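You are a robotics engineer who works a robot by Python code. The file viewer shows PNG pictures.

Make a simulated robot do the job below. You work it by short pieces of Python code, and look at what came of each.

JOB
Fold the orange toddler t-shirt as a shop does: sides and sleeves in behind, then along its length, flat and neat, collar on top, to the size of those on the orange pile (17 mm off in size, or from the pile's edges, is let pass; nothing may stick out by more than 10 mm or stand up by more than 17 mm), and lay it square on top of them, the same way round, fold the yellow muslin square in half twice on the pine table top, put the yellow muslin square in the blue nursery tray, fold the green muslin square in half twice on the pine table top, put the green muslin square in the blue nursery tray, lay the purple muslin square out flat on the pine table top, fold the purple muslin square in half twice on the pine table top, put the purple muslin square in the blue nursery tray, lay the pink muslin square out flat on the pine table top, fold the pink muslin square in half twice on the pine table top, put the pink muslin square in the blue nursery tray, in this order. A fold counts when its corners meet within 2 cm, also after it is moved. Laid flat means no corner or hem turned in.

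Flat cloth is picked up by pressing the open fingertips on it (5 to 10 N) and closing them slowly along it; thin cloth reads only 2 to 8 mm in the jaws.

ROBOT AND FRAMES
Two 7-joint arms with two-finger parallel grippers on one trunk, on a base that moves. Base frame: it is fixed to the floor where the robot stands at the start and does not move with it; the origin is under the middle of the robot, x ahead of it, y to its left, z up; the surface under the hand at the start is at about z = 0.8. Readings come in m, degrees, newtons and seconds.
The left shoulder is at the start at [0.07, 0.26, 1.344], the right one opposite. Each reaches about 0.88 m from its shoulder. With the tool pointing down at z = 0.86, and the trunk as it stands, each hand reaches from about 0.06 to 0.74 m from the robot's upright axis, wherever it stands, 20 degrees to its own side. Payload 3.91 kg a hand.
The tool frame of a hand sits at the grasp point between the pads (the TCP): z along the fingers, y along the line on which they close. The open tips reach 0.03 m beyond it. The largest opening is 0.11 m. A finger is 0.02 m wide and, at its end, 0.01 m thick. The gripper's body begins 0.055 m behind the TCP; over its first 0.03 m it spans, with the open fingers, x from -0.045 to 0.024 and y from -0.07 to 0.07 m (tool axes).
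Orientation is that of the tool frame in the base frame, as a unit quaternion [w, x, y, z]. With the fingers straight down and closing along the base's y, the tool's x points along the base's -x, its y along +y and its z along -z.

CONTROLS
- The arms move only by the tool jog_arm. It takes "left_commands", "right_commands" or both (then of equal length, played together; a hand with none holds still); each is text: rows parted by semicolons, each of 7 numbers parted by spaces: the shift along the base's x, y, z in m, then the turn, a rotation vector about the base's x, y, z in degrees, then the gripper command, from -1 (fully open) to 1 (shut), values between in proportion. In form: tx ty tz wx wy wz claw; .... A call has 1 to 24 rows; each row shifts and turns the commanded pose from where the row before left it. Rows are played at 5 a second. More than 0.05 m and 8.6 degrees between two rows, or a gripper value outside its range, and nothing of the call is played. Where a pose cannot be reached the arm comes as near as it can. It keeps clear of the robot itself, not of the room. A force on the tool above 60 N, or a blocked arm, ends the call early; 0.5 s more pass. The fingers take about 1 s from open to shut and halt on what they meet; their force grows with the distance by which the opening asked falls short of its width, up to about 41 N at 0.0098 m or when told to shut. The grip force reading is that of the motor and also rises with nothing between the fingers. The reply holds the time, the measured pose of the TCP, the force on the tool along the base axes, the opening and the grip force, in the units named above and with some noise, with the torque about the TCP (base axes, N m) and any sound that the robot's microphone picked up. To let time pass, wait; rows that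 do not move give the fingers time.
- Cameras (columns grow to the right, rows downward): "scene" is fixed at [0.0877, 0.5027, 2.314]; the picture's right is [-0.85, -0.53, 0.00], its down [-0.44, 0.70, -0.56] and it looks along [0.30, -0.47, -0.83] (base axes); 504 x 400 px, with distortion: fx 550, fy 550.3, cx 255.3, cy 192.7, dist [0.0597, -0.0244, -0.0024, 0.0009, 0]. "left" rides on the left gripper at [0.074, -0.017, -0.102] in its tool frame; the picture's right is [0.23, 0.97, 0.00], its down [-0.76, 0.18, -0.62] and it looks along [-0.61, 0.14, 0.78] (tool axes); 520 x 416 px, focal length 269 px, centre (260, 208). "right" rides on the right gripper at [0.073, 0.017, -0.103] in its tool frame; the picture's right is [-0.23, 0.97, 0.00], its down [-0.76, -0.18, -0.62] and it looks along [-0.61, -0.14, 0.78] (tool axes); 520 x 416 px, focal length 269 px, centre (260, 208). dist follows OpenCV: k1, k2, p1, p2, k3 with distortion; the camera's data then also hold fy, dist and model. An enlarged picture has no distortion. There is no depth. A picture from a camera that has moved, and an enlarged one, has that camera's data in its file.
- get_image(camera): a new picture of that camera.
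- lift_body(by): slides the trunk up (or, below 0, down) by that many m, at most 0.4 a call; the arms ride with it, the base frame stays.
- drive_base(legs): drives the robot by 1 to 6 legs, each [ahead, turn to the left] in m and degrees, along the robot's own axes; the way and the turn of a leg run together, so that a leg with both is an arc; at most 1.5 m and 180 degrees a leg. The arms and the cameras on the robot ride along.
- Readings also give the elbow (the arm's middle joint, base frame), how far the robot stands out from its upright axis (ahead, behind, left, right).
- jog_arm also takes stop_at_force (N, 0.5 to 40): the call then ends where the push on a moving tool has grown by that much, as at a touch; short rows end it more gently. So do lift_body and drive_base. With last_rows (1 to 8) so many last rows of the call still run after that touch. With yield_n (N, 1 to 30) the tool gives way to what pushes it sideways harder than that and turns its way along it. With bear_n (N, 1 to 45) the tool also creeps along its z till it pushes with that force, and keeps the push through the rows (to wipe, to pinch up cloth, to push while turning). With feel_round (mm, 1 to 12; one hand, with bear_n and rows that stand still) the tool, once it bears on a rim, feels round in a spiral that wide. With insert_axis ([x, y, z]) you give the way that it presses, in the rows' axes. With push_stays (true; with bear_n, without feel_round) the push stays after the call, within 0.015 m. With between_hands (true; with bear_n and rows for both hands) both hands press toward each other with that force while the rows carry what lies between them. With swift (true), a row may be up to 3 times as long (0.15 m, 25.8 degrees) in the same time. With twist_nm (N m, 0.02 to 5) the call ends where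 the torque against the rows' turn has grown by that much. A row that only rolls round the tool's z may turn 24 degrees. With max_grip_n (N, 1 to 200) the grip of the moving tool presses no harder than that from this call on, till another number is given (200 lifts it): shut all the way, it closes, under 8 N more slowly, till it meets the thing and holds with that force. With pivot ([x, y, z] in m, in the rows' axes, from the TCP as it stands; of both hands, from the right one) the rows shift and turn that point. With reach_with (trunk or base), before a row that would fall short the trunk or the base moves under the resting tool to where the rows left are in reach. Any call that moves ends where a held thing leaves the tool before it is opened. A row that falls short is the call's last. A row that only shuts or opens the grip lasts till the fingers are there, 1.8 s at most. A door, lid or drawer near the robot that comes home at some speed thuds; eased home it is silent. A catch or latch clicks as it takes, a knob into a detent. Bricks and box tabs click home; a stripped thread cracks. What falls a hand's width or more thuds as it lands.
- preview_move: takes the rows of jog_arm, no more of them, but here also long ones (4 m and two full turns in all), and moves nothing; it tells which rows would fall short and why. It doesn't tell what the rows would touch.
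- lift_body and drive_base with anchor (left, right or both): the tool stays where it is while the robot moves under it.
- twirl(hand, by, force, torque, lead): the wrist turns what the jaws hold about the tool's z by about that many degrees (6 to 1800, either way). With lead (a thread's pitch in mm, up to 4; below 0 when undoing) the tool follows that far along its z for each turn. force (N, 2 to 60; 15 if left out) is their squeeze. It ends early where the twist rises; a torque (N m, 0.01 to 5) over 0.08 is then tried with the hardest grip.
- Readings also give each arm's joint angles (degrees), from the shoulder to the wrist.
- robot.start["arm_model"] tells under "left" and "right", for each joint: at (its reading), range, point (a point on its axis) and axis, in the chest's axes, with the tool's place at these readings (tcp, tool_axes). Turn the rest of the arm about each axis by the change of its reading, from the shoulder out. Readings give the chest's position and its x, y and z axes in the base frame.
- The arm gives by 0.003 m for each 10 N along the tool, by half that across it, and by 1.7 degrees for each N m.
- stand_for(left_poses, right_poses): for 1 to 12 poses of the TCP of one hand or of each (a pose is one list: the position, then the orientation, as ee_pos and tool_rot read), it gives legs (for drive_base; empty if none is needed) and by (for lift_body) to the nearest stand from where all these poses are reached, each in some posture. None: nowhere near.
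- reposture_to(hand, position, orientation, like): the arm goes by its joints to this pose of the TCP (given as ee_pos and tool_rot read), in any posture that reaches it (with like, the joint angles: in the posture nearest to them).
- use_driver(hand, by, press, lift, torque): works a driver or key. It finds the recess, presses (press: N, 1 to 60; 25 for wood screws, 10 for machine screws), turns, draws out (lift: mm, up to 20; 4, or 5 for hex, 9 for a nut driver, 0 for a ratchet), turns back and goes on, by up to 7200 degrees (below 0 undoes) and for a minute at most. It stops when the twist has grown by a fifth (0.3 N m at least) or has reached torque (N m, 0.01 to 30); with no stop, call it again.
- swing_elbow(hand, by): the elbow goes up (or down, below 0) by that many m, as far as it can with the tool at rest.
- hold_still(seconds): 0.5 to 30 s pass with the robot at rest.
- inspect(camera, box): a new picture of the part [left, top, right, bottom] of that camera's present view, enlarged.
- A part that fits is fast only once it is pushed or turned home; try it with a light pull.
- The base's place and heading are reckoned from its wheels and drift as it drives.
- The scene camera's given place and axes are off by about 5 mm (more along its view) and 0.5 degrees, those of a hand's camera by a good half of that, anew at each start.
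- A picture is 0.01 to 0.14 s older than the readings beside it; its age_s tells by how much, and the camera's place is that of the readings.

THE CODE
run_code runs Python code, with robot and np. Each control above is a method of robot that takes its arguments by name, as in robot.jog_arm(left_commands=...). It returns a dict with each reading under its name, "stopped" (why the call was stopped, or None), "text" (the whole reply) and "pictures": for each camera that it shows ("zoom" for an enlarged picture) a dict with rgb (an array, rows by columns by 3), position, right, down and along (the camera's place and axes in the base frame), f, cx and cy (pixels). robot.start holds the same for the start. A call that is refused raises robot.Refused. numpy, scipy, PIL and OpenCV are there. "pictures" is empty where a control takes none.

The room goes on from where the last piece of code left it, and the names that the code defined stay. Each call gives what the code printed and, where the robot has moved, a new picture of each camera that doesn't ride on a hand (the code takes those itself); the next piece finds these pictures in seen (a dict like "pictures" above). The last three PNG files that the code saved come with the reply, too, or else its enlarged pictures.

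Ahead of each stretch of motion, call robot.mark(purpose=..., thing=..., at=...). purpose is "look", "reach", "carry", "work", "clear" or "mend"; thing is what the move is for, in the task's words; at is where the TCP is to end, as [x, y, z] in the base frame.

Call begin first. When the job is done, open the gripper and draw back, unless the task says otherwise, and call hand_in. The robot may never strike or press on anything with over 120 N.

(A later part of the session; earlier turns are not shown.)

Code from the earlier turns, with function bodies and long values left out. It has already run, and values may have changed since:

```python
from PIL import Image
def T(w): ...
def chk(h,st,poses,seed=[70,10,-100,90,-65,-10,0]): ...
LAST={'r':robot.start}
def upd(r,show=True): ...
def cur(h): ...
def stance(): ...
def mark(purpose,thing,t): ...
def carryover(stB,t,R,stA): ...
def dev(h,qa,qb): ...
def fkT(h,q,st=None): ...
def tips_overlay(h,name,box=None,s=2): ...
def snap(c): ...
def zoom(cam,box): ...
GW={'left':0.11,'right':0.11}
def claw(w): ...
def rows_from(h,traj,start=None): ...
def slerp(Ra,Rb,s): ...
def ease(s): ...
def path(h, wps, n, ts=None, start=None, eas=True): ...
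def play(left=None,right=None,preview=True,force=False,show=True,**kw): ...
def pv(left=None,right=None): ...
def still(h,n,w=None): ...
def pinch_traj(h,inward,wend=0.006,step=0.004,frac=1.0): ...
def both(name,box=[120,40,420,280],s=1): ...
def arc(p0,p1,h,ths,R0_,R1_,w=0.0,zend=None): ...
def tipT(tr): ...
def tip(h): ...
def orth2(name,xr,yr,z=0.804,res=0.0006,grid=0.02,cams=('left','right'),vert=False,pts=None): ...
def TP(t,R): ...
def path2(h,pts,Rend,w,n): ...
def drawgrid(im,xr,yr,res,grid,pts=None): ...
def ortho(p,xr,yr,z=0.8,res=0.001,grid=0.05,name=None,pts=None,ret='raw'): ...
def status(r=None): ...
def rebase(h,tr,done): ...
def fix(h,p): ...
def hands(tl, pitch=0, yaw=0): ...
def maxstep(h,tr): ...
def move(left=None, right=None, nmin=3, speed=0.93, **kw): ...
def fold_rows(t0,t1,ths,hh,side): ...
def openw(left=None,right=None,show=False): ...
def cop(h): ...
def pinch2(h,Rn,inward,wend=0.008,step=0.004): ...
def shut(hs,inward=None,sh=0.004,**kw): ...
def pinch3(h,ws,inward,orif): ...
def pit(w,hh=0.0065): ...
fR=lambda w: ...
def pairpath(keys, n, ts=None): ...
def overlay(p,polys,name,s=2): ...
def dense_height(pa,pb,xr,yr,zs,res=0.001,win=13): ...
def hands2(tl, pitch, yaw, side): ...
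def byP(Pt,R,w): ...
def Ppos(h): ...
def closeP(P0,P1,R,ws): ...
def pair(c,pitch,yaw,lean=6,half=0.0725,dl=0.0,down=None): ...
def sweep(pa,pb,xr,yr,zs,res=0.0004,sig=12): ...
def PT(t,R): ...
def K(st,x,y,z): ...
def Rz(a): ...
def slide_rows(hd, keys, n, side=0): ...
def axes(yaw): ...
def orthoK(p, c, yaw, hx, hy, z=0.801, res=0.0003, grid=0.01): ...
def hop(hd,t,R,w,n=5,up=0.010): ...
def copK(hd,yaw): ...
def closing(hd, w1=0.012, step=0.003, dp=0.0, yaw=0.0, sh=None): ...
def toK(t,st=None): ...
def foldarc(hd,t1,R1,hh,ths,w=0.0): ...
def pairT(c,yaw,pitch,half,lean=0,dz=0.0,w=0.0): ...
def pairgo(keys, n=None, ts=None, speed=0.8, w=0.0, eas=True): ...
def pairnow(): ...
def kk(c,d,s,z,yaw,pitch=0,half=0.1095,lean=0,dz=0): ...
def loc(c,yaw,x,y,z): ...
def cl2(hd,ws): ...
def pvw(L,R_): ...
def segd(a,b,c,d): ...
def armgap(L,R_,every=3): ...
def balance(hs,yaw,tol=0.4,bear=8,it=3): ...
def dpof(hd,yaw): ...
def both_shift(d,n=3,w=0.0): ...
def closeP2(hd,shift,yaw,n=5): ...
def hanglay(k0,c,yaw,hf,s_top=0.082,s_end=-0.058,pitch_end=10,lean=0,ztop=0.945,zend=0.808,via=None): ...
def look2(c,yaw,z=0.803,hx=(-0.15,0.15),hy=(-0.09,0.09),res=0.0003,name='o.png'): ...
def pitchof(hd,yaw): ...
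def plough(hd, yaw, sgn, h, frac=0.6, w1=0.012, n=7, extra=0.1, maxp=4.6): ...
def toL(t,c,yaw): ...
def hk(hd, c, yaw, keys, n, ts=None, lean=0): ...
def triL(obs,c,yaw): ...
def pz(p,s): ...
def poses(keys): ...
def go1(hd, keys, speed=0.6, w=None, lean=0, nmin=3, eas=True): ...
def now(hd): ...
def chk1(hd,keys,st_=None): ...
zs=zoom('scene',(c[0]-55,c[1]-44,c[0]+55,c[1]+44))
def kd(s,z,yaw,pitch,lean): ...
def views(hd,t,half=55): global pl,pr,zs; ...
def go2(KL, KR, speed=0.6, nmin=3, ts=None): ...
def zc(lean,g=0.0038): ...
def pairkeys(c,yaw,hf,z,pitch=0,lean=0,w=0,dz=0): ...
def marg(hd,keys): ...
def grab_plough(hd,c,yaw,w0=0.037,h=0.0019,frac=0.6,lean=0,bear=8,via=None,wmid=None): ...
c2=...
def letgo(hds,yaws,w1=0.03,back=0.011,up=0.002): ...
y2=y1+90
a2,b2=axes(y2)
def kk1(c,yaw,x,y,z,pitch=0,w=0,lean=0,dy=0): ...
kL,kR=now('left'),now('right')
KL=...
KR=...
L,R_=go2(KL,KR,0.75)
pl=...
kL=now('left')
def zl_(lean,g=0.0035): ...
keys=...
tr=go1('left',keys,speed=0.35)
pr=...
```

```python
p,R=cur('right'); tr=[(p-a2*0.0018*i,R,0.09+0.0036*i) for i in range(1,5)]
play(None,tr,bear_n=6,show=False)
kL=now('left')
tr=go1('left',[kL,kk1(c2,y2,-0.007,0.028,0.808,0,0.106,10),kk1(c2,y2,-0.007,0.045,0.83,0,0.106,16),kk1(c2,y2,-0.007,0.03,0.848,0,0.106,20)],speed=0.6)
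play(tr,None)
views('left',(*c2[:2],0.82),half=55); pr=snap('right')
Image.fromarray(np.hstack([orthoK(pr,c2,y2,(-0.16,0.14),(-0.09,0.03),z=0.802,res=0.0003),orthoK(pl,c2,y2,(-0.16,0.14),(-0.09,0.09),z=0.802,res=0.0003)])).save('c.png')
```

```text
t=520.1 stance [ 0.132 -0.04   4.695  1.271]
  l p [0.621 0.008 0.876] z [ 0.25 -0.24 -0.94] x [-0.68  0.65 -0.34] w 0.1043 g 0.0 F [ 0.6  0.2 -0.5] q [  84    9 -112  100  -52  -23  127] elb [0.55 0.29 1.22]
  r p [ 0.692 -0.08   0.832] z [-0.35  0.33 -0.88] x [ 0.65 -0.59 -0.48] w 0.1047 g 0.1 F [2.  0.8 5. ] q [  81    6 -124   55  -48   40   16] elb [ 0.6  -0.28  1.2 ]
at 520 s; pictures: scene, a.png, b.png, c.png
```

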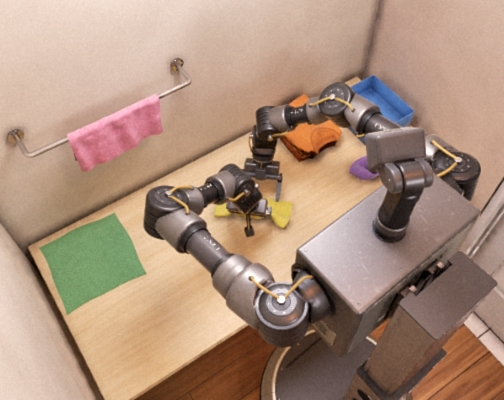

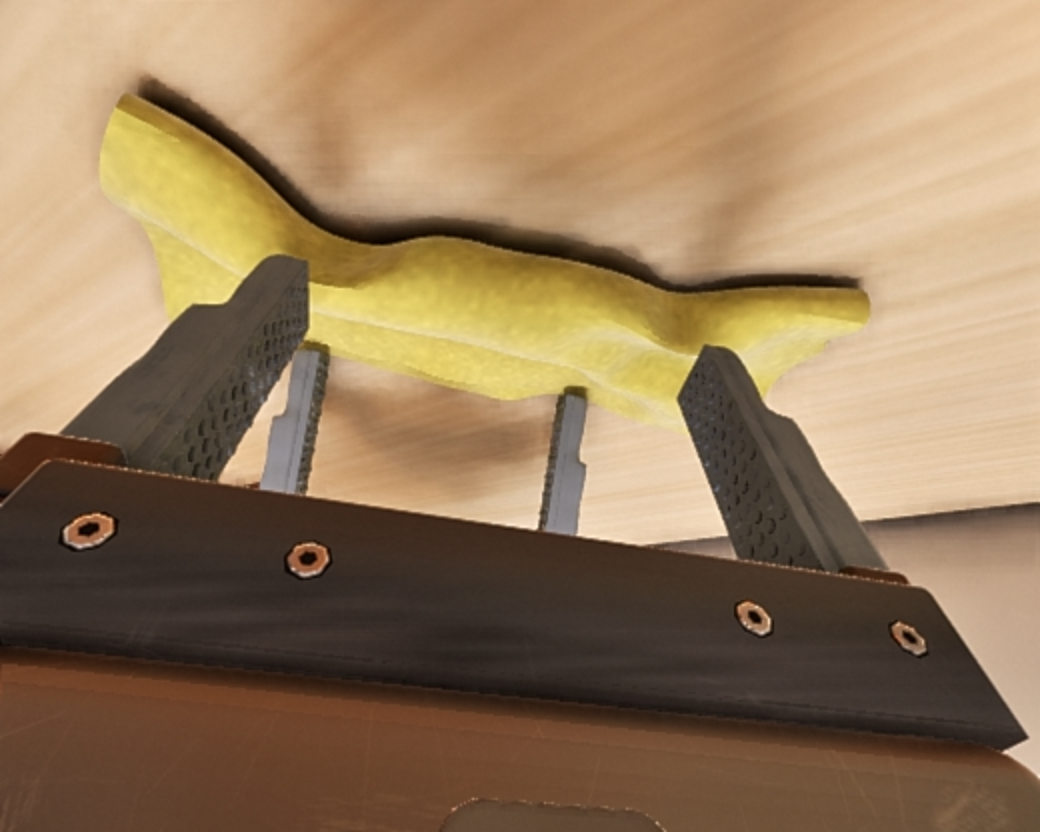

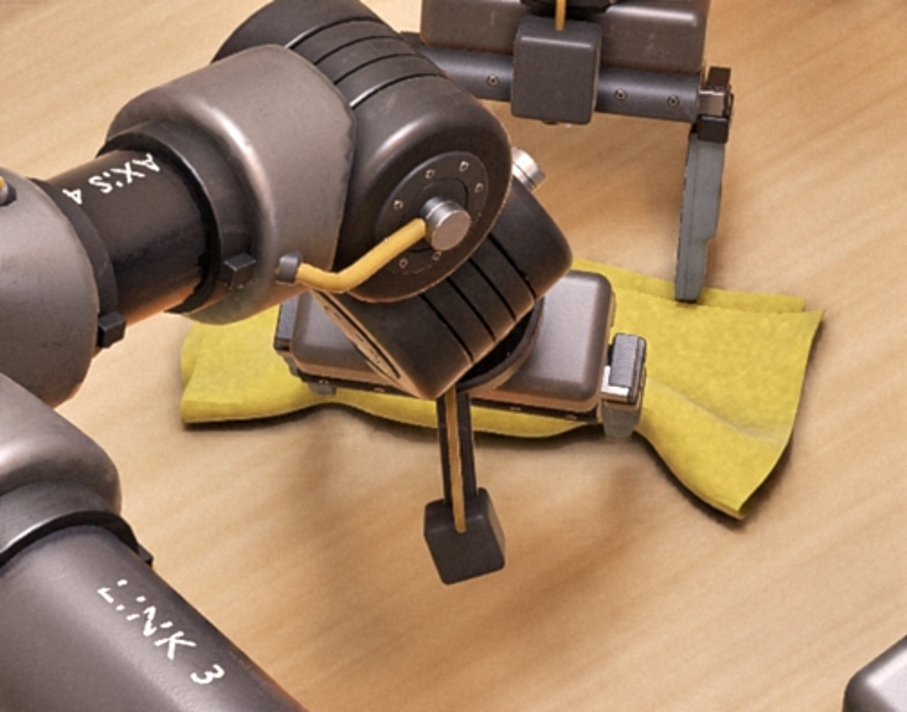

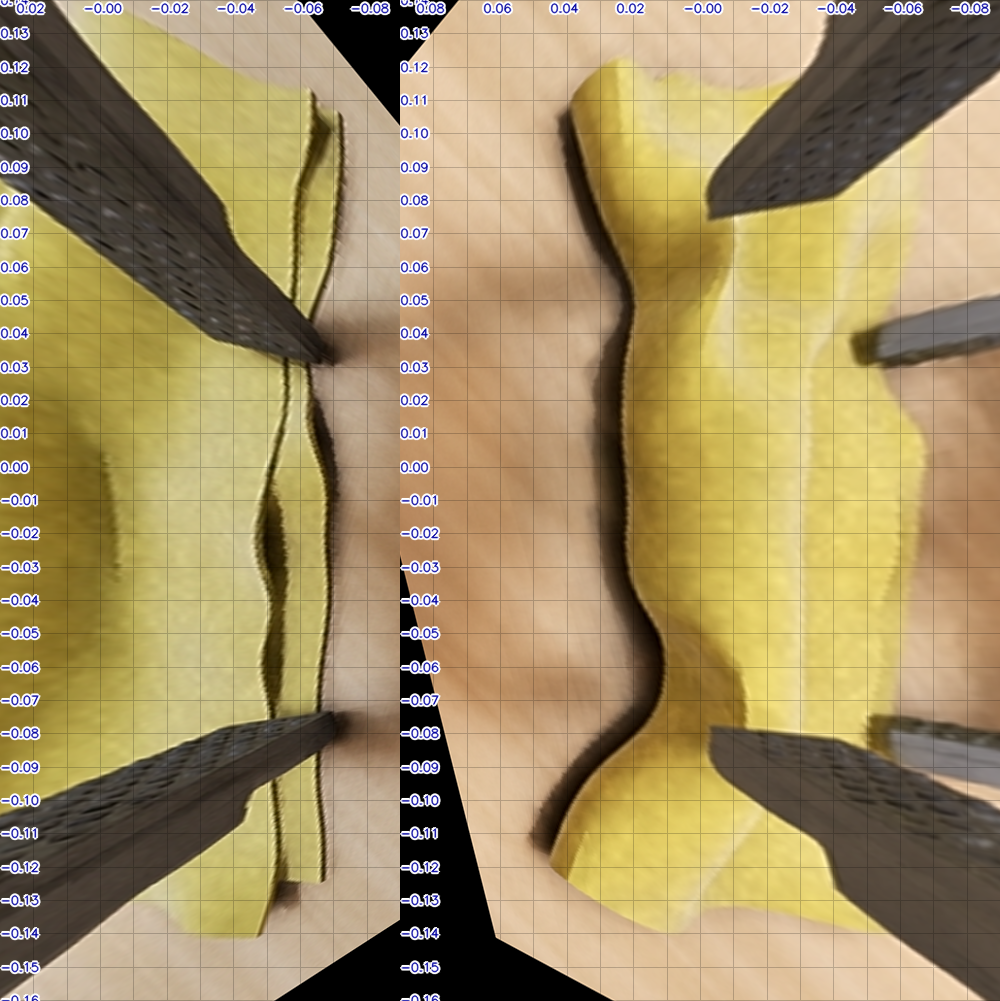

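```python
kR=now('right'); t=toL(tip('right'),c2,y2); print(t)
R=cur('right')[1]
trR=[(TP(loc(c2,y2,t[0],y,z),R),R,GW['right']) for y,z in [(-0.061,0.812),(-0.058,0.818),(-0.051,0.815),(-0.050,0.8085)]]
play(None,trR,show=False); play(None,still('right',3),bear_n=7,show=False)
print(toL(tip('right'),c2,y2),T(LAST['r']['right_ft_force']).round(1),copK('right',y2))
kL=now('left')
keys=[kL,kk1(c2,y2,-0.007,-0.008,0.838,0,0.106,20),kk1(c2,y2,-0.007,-0.018,0.82,0,0.106,20),kk1(c2,y2,-0.007,-0.016,zl_(20,0.004),0,0.106,20)]
tr=go1('left',keys,speed=0.6); armgap(tr,still('right',len(tr)),4)
if play(tr,None,show=False):
    views('left',(*c2[:2],0.82),half=55); pr=snap('right'); Image.fromarray(pr['rgb']).resize((1040,832),Image.BICUBIC).save('c.png'); print(toL(tip('left'),c2,y2),T(LAST['r']['left_ft_force']).round(1))
```

```text
[-0.022 -0.057  0.805]
[-0.022 -0.05   0.807] [ 1.5 -1.2  7.3] [ 0.008 -0.008]
0 wrist 0.243 fore 0.241 [  77.    9. -102.   93.  -59.  -24.  120.] [  78.    8. -115.   54.  -57.   34.    9.]
2 wrist 0.215 fore 0.215 [ 68.   6. -94.  82. -60. -28. 108.] [  77.    7. -110.   52.  -62.   31.    6.]
[-0.007 -0.016  0.807] [ 0.6  0.2 -0.1]
at 523 s; pictures: scene, a.png, b.png, c.png
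```

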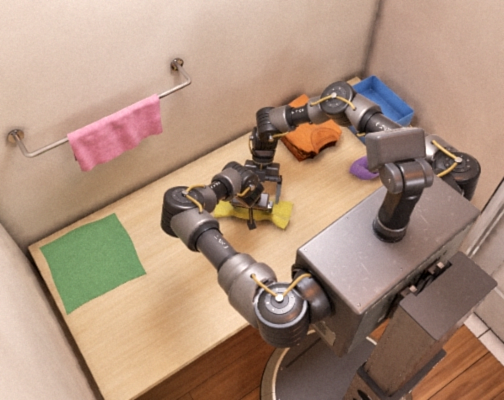

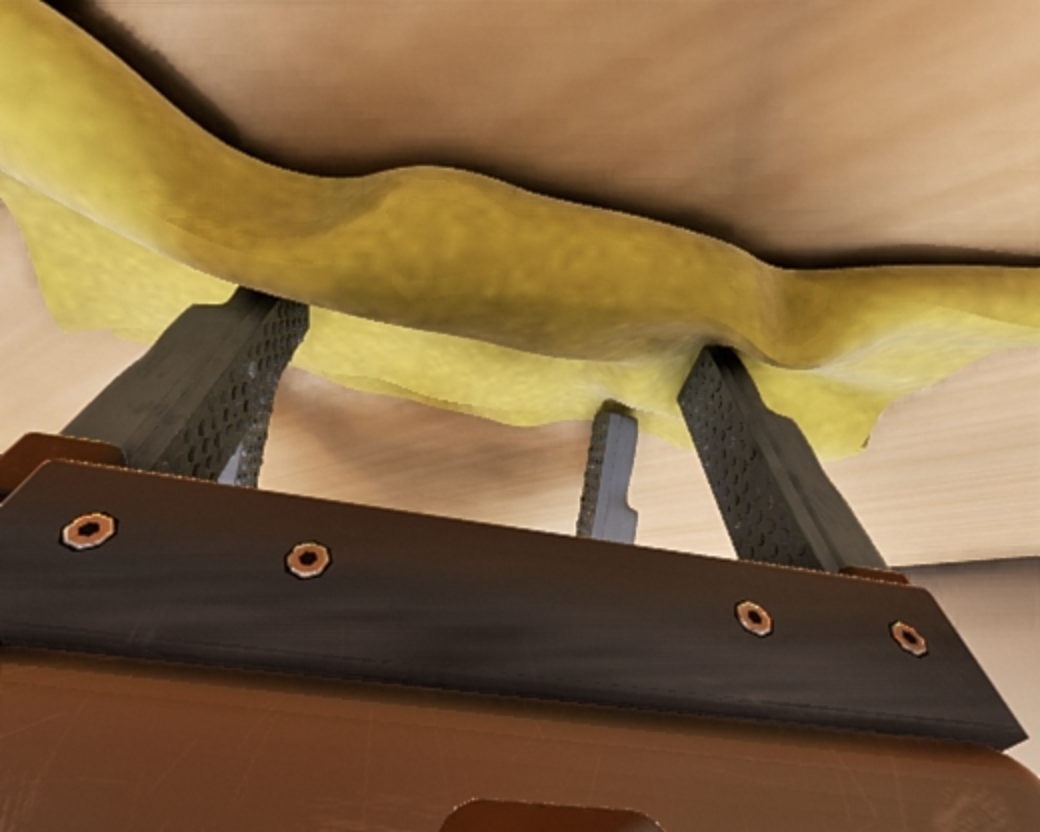

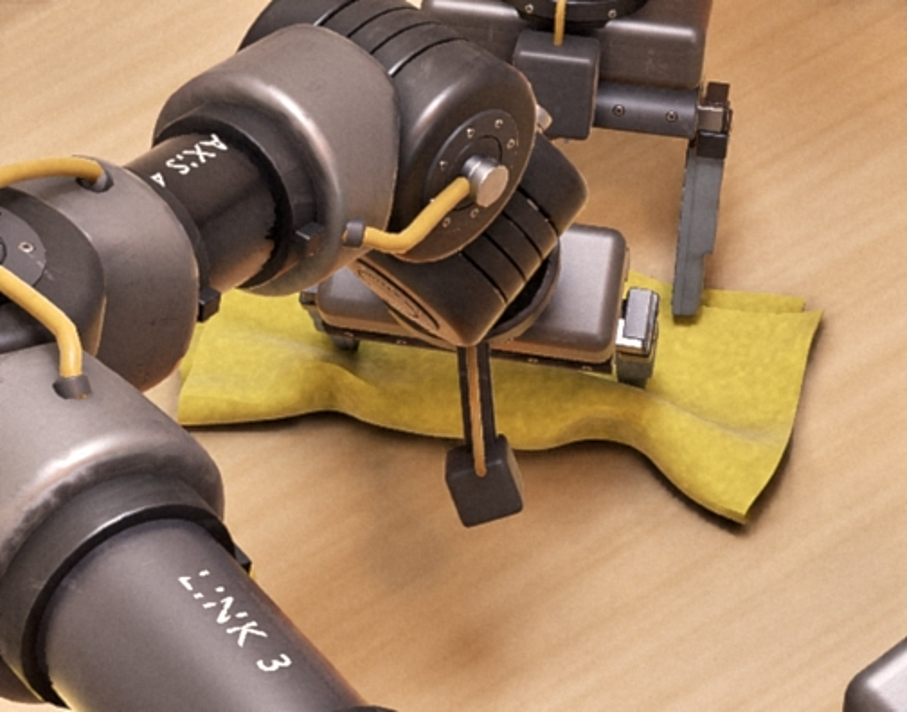

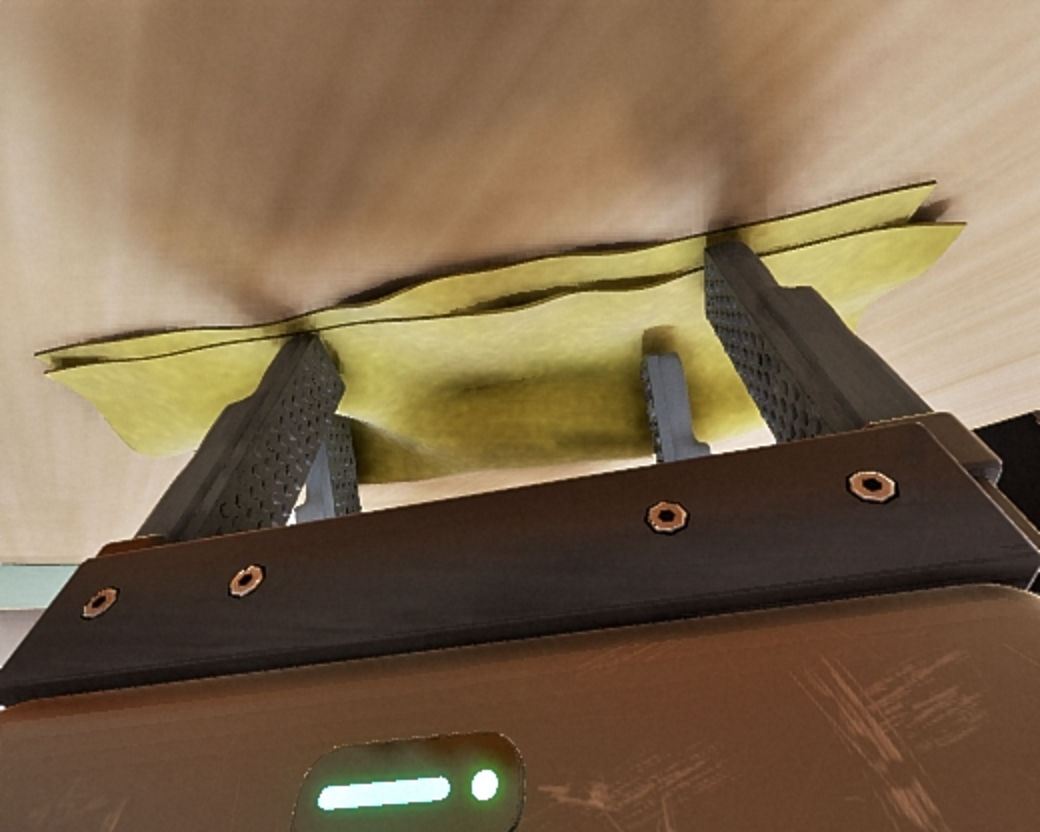

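```python
kL=now('left')
keys=[kL,kk1(c2,y2,-0.007,0.02,zl_(17,0.0036),0,0.106,17),kk1(c2,y2,-0.007,0.05,zl_(12,0.0034),0,0.106,12),kk1(c2,y2,-0.007,0.078,zl_(8,0.0034),0,0.106,8)]
tr=go1('left',keys,speed=0.35); R=hands2(6,0,y2,0)
tr+=[(TP(loc(c2,y2,-0.007,0.082,0.818),R),R,0.10),(TP(loc(c2,y2,-0.007,0.075,0.84),R),R,0.08)]
if play(tr,None):
    views('left',(*c2[:2],0.82),half=55); pr=snap('right')
    Image.fromarray(np.hstack([orthoK(pr,c2,y2,(-0.16,0.14),(-0.09,0.03),z=0.802,res=0.0003),orthoK(pl,c2,y2,(-0.16,0.14),(-0.09,0.09),z=0.802,res=0.0003)])).save('c.png')
```

```text
t=526.3 stance [ 0.132 -0.04   4.701  1.272]
  l p [0.594 0.034 0.869] z [ 0.08 -0.07 -0.99] x [-0.72  0.69 -0.11] w 0.0796 g 0.1 F [ 0.6 -0.1 -0.7] q [  85    6 -113   97  -63  -12  131] elb [0.56 0.27 1.23]
  r p [ 0.685 -0.074  0.834] z [-0.35  0.33 -0.88] x [ 0.65 -0.59 -0.48] w 0.1049 g 0.0 F [-0.6  0.8  6.6] q [  81    7 -123   57  -48   37   16] elb [ 0.6  -0.28  1.2 ]
at 526 s; pictures: scene, a.png, b.png, c.png
```

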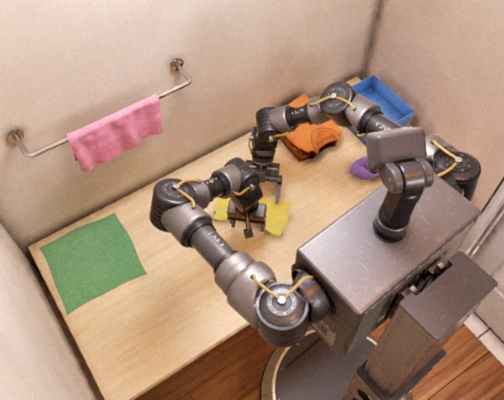

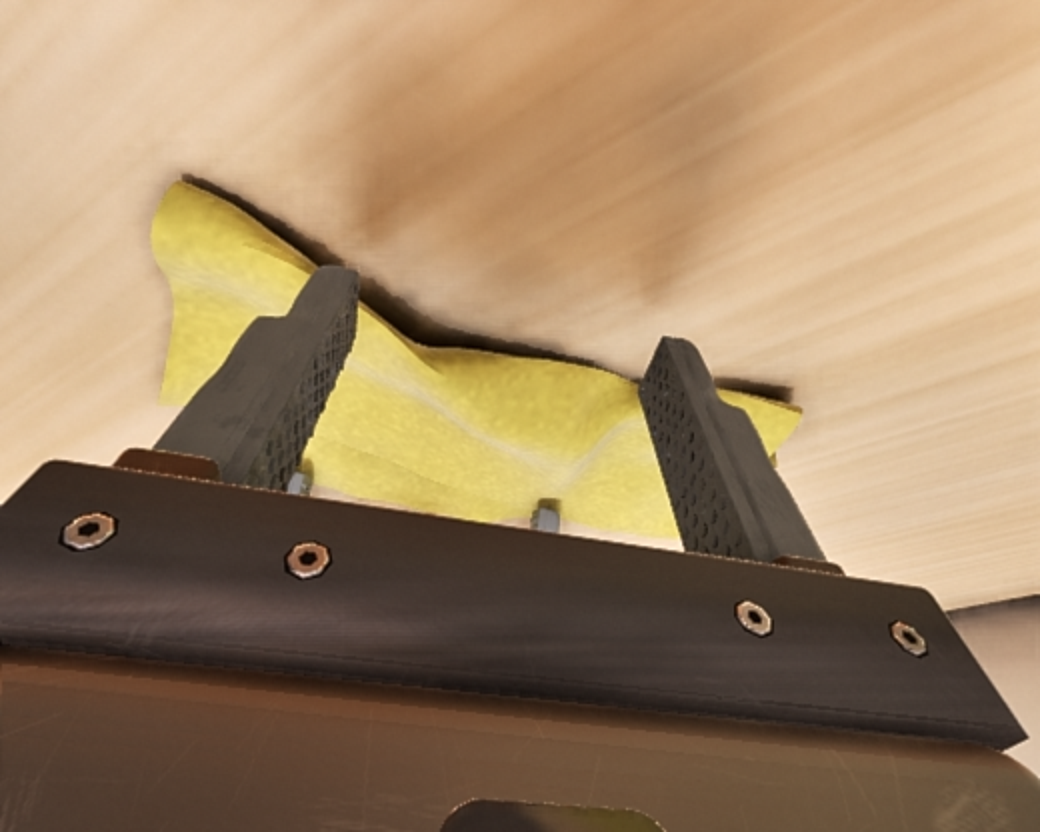

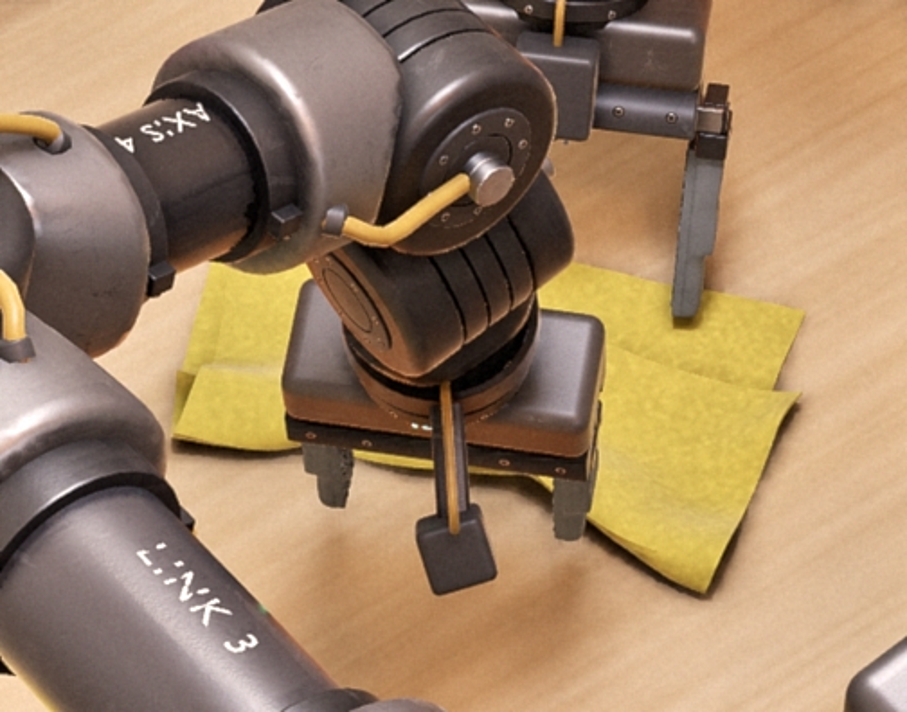

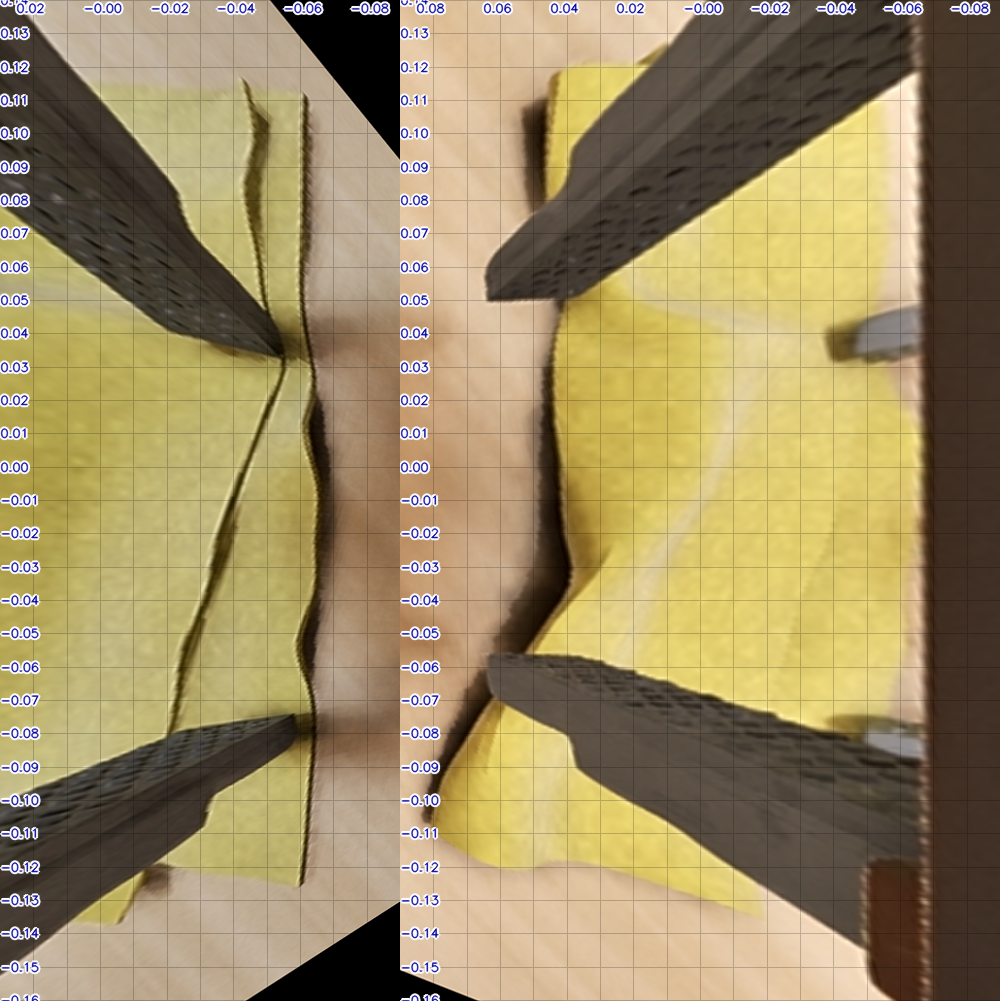

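```python
for cc,yy in [((0.62,-0.02),46),((0.63,-0.04),46),((0.635,-0.03),55),((0.63,-0.03),62)]:
    c3=np.array([*cc,0])
    KL=[kk1(c2,y2,0.085,-0.052,0.802),kk1(c3,yy,0.10,0.135,1.04),kk1(c3,yy,0.10,0.02,0.92),kk1(c3,yy,0.10,-0.112,0.803)]
    KR=[kk1(c2,y2,-0.098,-0.05,0.802),kk1(c3,yy,-0.10,0.135,1.04),kk1(c3,yy,-0.10,0.02,0.92),kk1(c3,yy,-0.10,-0.112,0.803)]
    print(cc,yy,'L',marg('left',KL),'R',marg('right',KR))
print(LAST['r'].get('trunk travel left (down, up)'))
```

```text
(0.62, -0.02) 46 L ([0, 15, 14, -9], [106, 132, 118, 115]) R ([17, 16, 18, 17], [35, 90, 67, 30])
(0.63, -0.04) 46 L ([0, 16, 14, -9], [106, 133, 116, 118]) R ([17, 17, 18, 17], [35, 88, 64, 27])
(0.635, -0.03) 55 L ([0, 15, 13, -9], [106, 145, 126, 119]) R ([17, 15, 18, 17], [35, 79, 51, 13])
(0.63, -0.03) 62 L ([0, 13, 13, -9], [106, 158, 136, 122]) R ([17, 11, 18, 17], [35, 72, 43, 4])
[-0.781, 0.159]
at 526 s; pictures: none, as the robot has not moved
```

```python
for cc,yy in [((0.60,-0.02),46),((0.60,0.0),46)]:
    c3=np.array([*cc,0])
    KL=[kk1(c2,y2,0.085,-0.052,0.802),kk1(c3,yy,0.10,0.135,1.04),kk1(c3,yy,0.10,0.02,0.92),kk1(c3,yy,0.10,-0.112,0.803),kk1(c3,yy,0.10,-0.112,0.803,0,0,8)]
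    KR=[kk1(c2,y2,-0.098,-0.05,0.802),kk1(c3,yy,-0.10,0.135,1.04),kk1(c3,yy,-0.10,0.02,0.92),kk1(c3,yy,-0.10,-0.112,0.803)]
    print(cc,yy,'L',marg('left',KL),'R',marg('right',KR))
kL,kR=now('left'),now('right')
KL=[kL,kk1(c2,y2,0.05,0.01,0.855,0,0.05,3),kk1(c2,y2,0.084,-0.054,0.835,0,0.036,0)]
KR=[kR,kk1(c2,y2,-0.035,-0.056,0.825,0,0.095,22),kk1(c2,y2,-0.096,-0.05,0.835,0,0.036,0)]
L,R_=go2(KL,KR,0.8); print(len(L)); armgap(L,R_,3); print(pvw(L,R_))
```

```text
(0.6, -0.02) 46 L ([0, 16, 15, -9, 6], [106, 136, 122, 117, 83]) R ([17, 14, 18, 17], [35, 94, 71, 34])
(0.6, 0.0) 46 L ([0, 15, 15, -9, 11], [106, 134, 121, 112, 81]) R ([17, 12, 18, 17], [35, 93, 72, 35])
8
0 wrist 0.249 fore 0.248 [  83.    6. -108.   93.  -67.  -12.  127.] [  79.    8. -114.   55.  -57.   33.   10.]
3 wrist 0.187 fore 0.187 [  84.    0. -107.   71.  -69.   -1.  113.] [  79.   12. -107.   65.  -63.   20.   14.]
6 wrist 0.167 fore 0.166 [  81.  -16. -117.   30.  -69.   16.   93.] [  83.   16. -110.   91.  -66.   -3.   34.]
7 wrist 0.180 fore 0.170 [  82.  -21. -135.   27.  -60.   32.  101.] [  85.   15. -112.   96.  -67.   -7.   39.]
every row is in reach
at 526 s; pictures: scene
```

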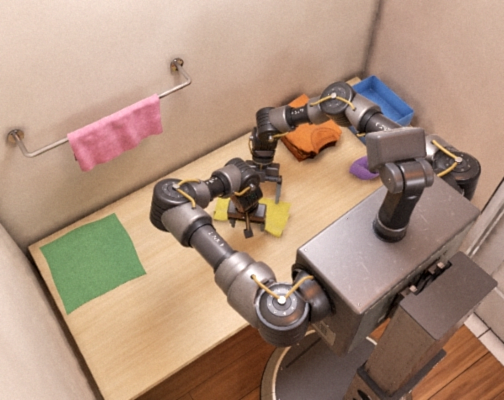

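```python
st=stance(); dv=0.06*axes(st[2])[0]
def sh(k,d): k=list(k); k[0]-=d[0]; k[1]-=d[1]; return k
KL=[kL,sh(kk1(c2,y2,0.075,-0.03,0.85,0,0.05,2),dv),sh(kk1(c2,y2,0.084,-0.054,0.845,0,0.036,0),dv)]
KR=[kR,kk1(c2,y2,-0.035,-0.056,0.83,0,0.095,22),sh(kk1(c2,y2,-0.10,-0.05,0.845,0,0.036,0),dv)]
L,R_=go2(KL,KR,0.8); print(len(L)); armgap(L,R_,3)
mark('mend','yellow muslin square',TP(loc(c2,y2,-0.10,-0.05,0.802),hands2(0,0,y2,1)))
if play(L,R_,show=False):
    upd(robot.drive_base(legs=[[0.06,0]])); st=stance()
    views('left',(*c2[:2],0.82),half=55); pr=snap('right')
    Image.fromarray(np.hstack([orthoK(pl,c2,y2,(0.02,0.15),(-0.09,0.05),z=0.802,res=0.00025),orthoK(pr,c2,y2,(-0.16,-0.03),(-0.09,0.05),z=0.802,res=0.00025)])).save('c.png')
    print(toL(tip('left'),c2,y2),toL(tip('right'),c2,y2))
```

```text
7
0 wrist 0.235 fore 0.235 [  83.    5. -108.   90.  -67.  -10.  126.] [  79.    8. -114.   57.  -57.   32.   11.]
3 wrist 0.148 fore 0.148 [  84.   -4. -108.   65.  -70.    1.  112.] [  81.   16. -107.   78.  -64.   11.   22.]
6 wrist 0.184 fore 0.184 [  83.   -7. -109.   57.  -71.    3.  107.] [  86.   16. -114.  111.  -67.  -12.   52.]
t=530.8 stance [ 0.193 -0.035  4.713  1.27 ]
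  l p [0.754 0.009 0.876] z [-0.  0. -1.] x [-0.72  0.7   0.  ] w 0.0353 g 0.0 F [ 0.6  0.9 -0.3] q [  87   -9 -118   60  -65   10  113] elb [0.62 0.18 1.23]
  r p [ 0.623 -0.122  0.872] z [-0. -0. -1.] x [ 0.72 -0.7  -0.  ] w 0.0357 g 0.1 F [ 0.1  0.7 -0.4] q [  90   14 -121  111  -61  -10   54] elb [ 0.66 -0.32  1.26]
[ 0.085 -0.054  0.846] [-0.099 -0.051  0.842]
at 531 s; pictures: scene, a.png, b.png, c.png
```

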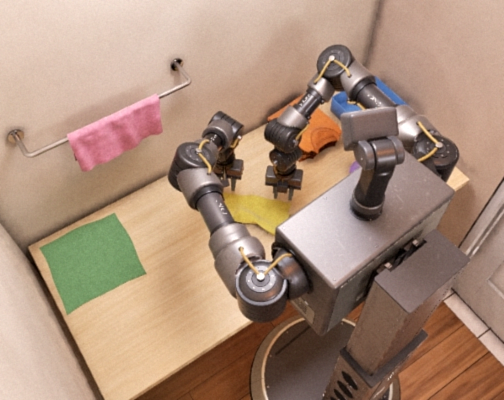

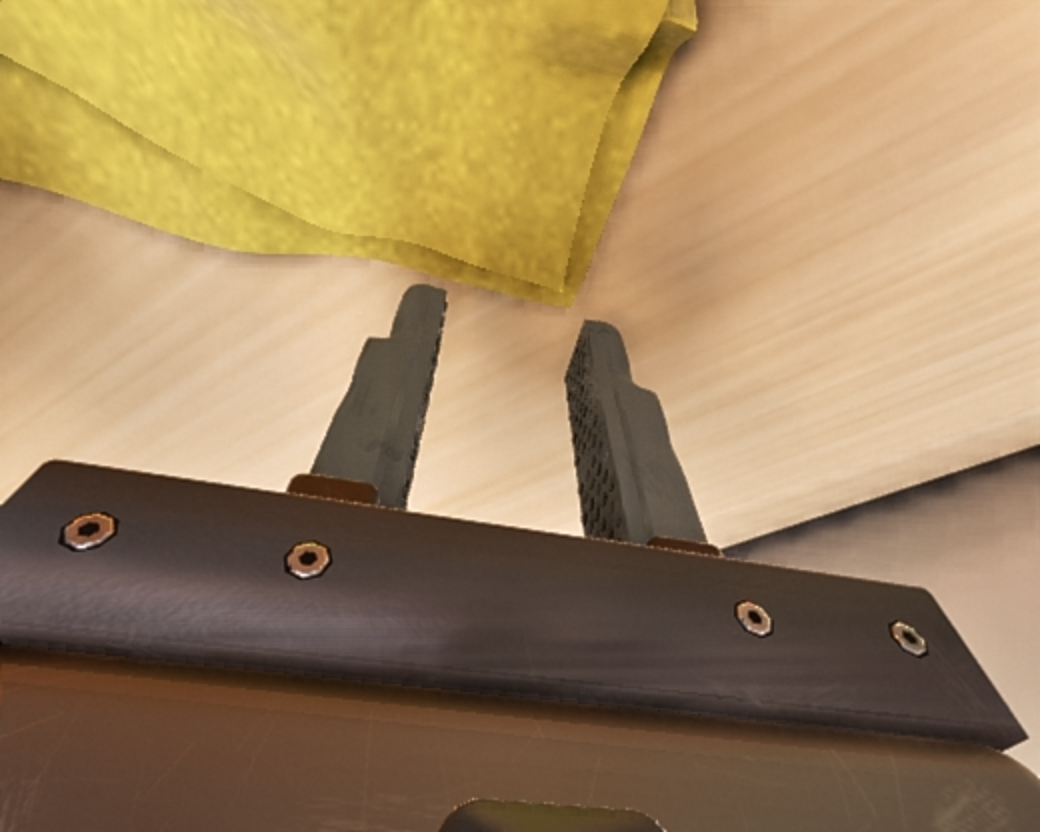

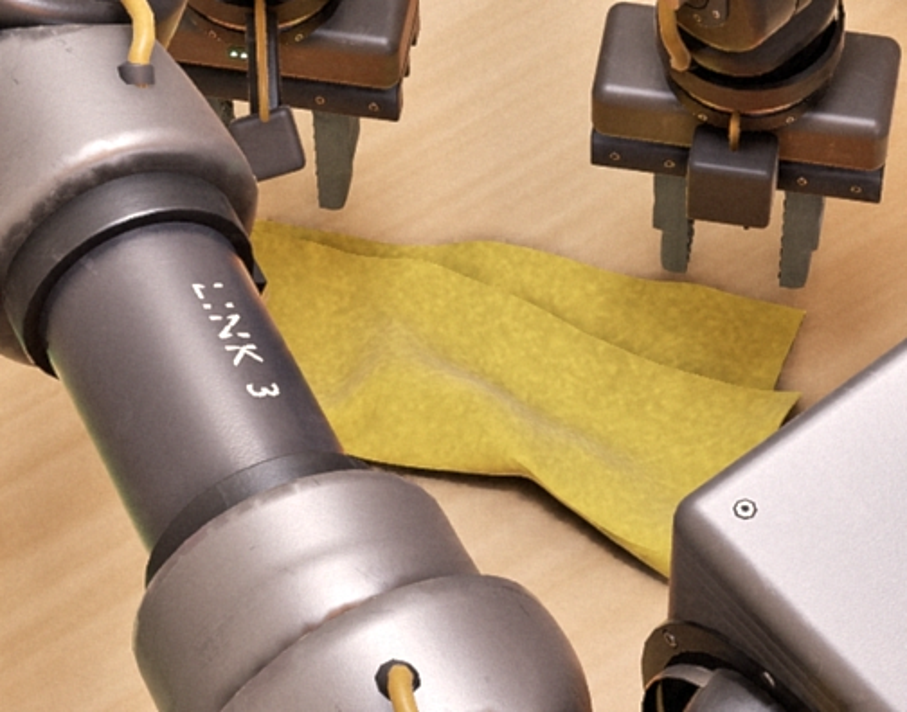

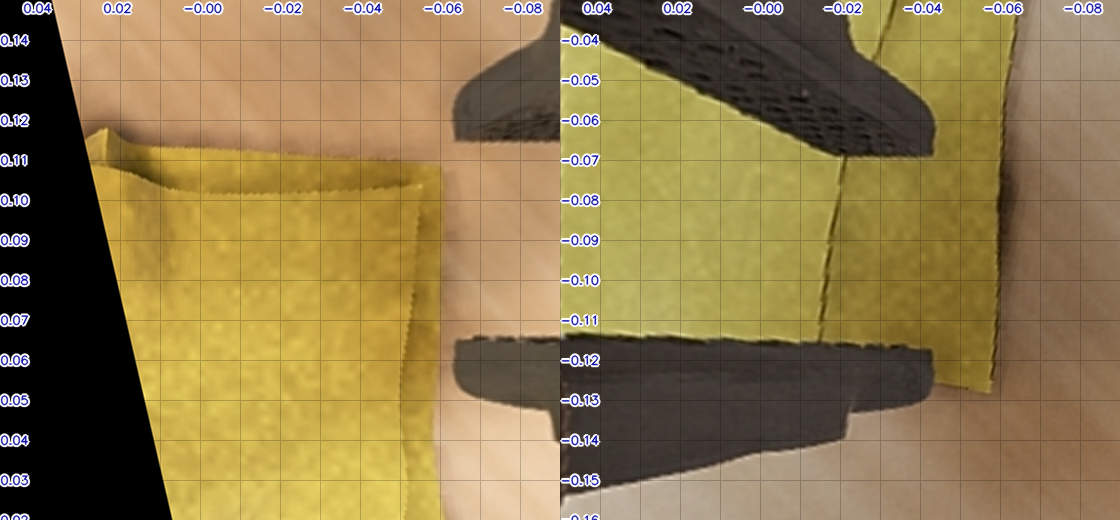

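```python
kL,kR=now('left'),now('right')
KL=[kL,kk1(c2,y2,0.079,-0.07,0.815,0,0.036,0),kk1(c2,y2,0.079,-0.072,0.8032,0,0.036,0)]
KR=[kR,kk1(c2,y2,-0.098,-0.0475,0.815,0,0.036,0),kk1(c2,y2,-0.098,-0.047,0.804,0,0.036,0)]
L,R_=go2(KL,KR,0.6); play(L,R_,show=False)
play(None,still('right',3),bear_n=8,show=False)
print(toL(tip('right'),c2,y2),T(LAST['r']['right_ft_force']).round(1),copK('right',y2),toL(tip('left'),c2,y2))
R=cur('left')[1]
tr=[(TP(loc(c2,y2,0.079,y,z),R),R,0.036) for y,z in [(-0.066,0.8028),(-0.056,0.8028),(-0.046,0.8028),(-0.037,0.8028),(-0.033,0.8028),(-0.04,0.803),(-0.049,0.8035)]]
play(tr,None,show=False)
views('left',(*c2[:2],0.82),half=55); print(toL(tip('left'),c2,y2))
Image.fromarray(orthoK(pl,c2,y2,(0.02,0.15),(-0.09,0.05),z=0.802,res=0.0002)).save('c.png')
```

```text
[-0.098 -0.047  0.802] [-0.8 -1.1 10.4] [ 0.001 -0.006] [ 0.078 -0.071  0.803]
[ 0.08  -0.049  0.803]
at 535 s; pictures: scene, a.png, b.png, c.png
```

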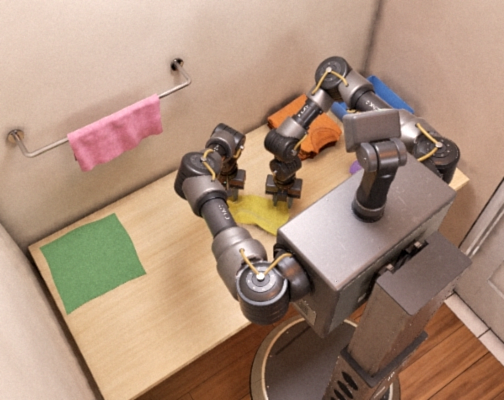

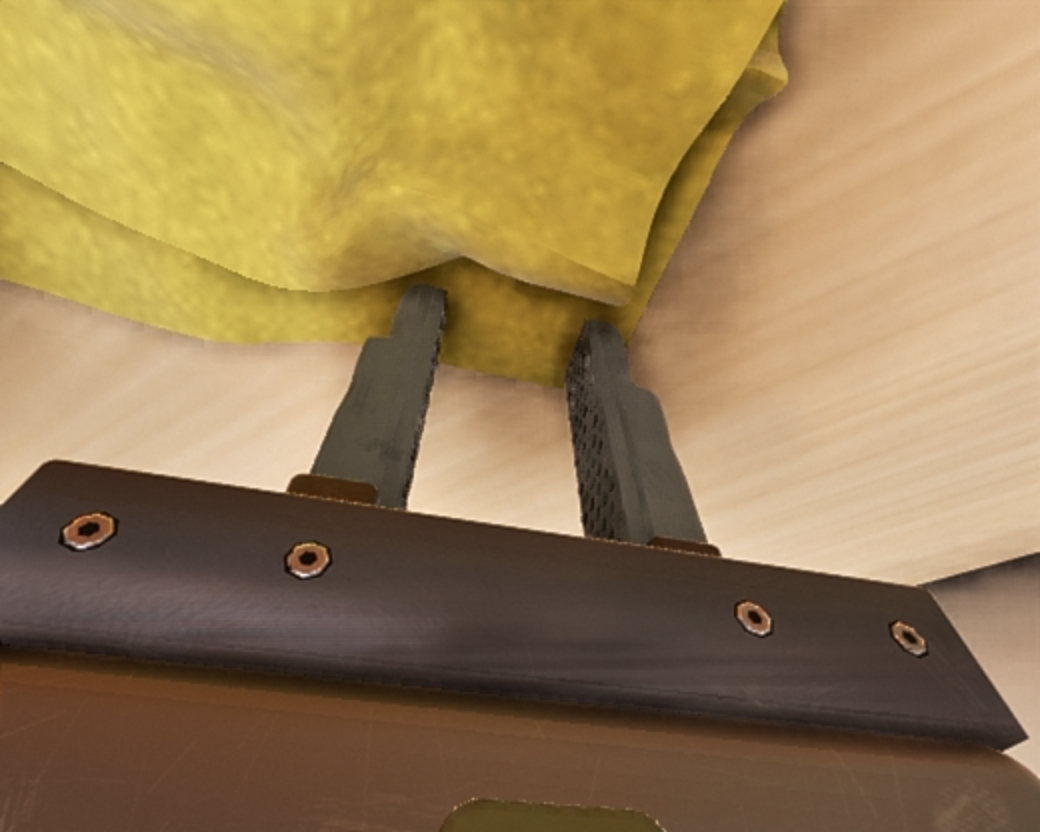

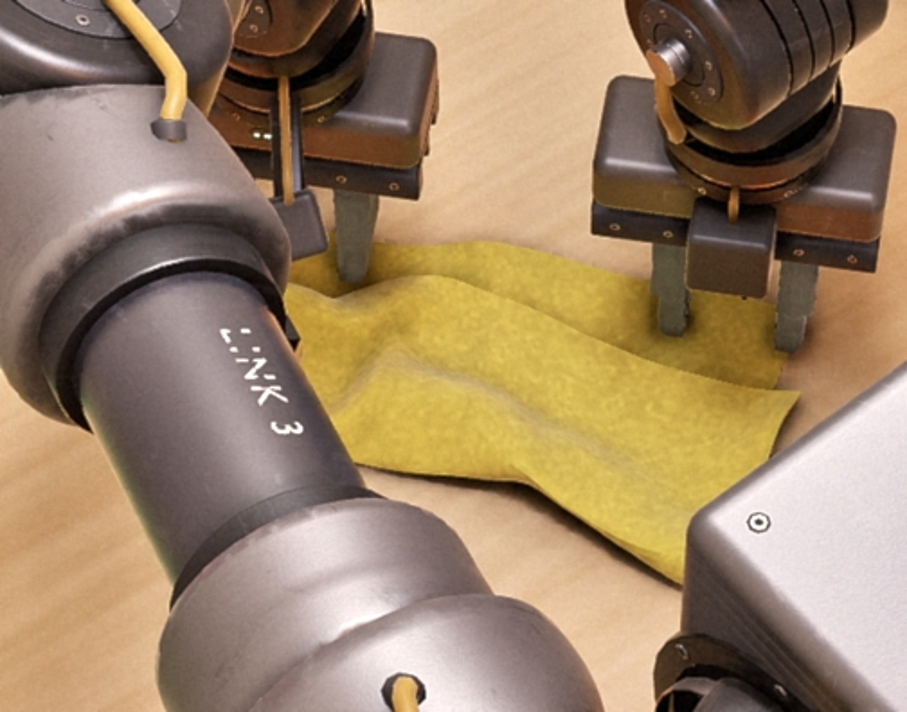

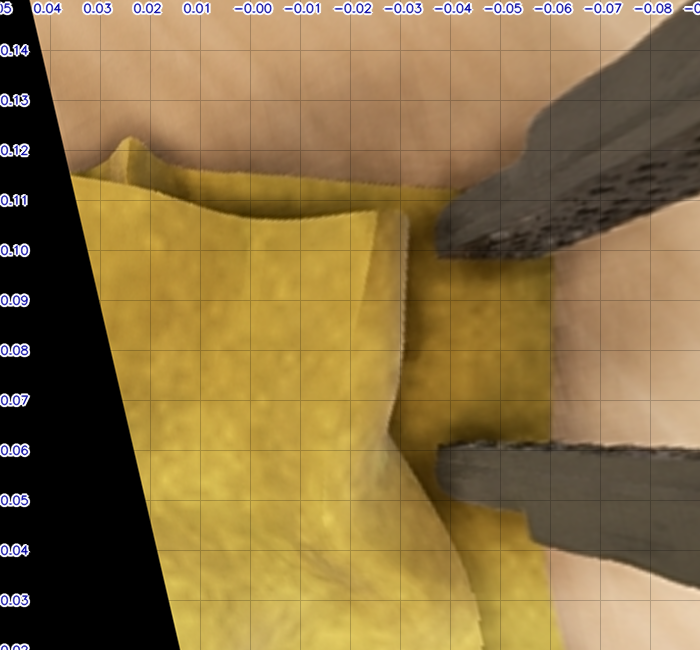

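```python
play(still('left',3),still('right',3),bear_n=8,show=False)
balance(['left','right'],y2,tol=0.4,bear=8)
L=closing('left',0.011,0.004,0,y2); R_=closing('right',0.011,0.004,0,y2)
L+=[(L[-1][0],L[-1][1],0.0)]; R_+=[(R_[-1][0],R_[-1][1],0.0)]
play(L,R_,bear_n=8,show=False)
r=LAST['r']; print(r['left_grip_width'],r['right_grip_width'],r['left_gripper_force'],r['right_gripper_force'],toL(tip('left'),c2,y2),toL(tip('right'),c2,y2))
views('left',(*c2[:2],0.82),half=55); pr=snap('right'); Image.fromarray(pr['rgb']).resize((1040,832),Image.BICUBIC).save('c.png')
```

```text
{'left': (array([-0.006,  0.006]), 8.3), 'right': (array([ 0.004, -0.006]), 8.1)}
0.0042 0.0044 5.5 6.0 [ 0.077 -0.05   0.801] [-0.096 -0.046  0.802]
at 549 s; pictures: scene, a.png, b.png, c.png
```

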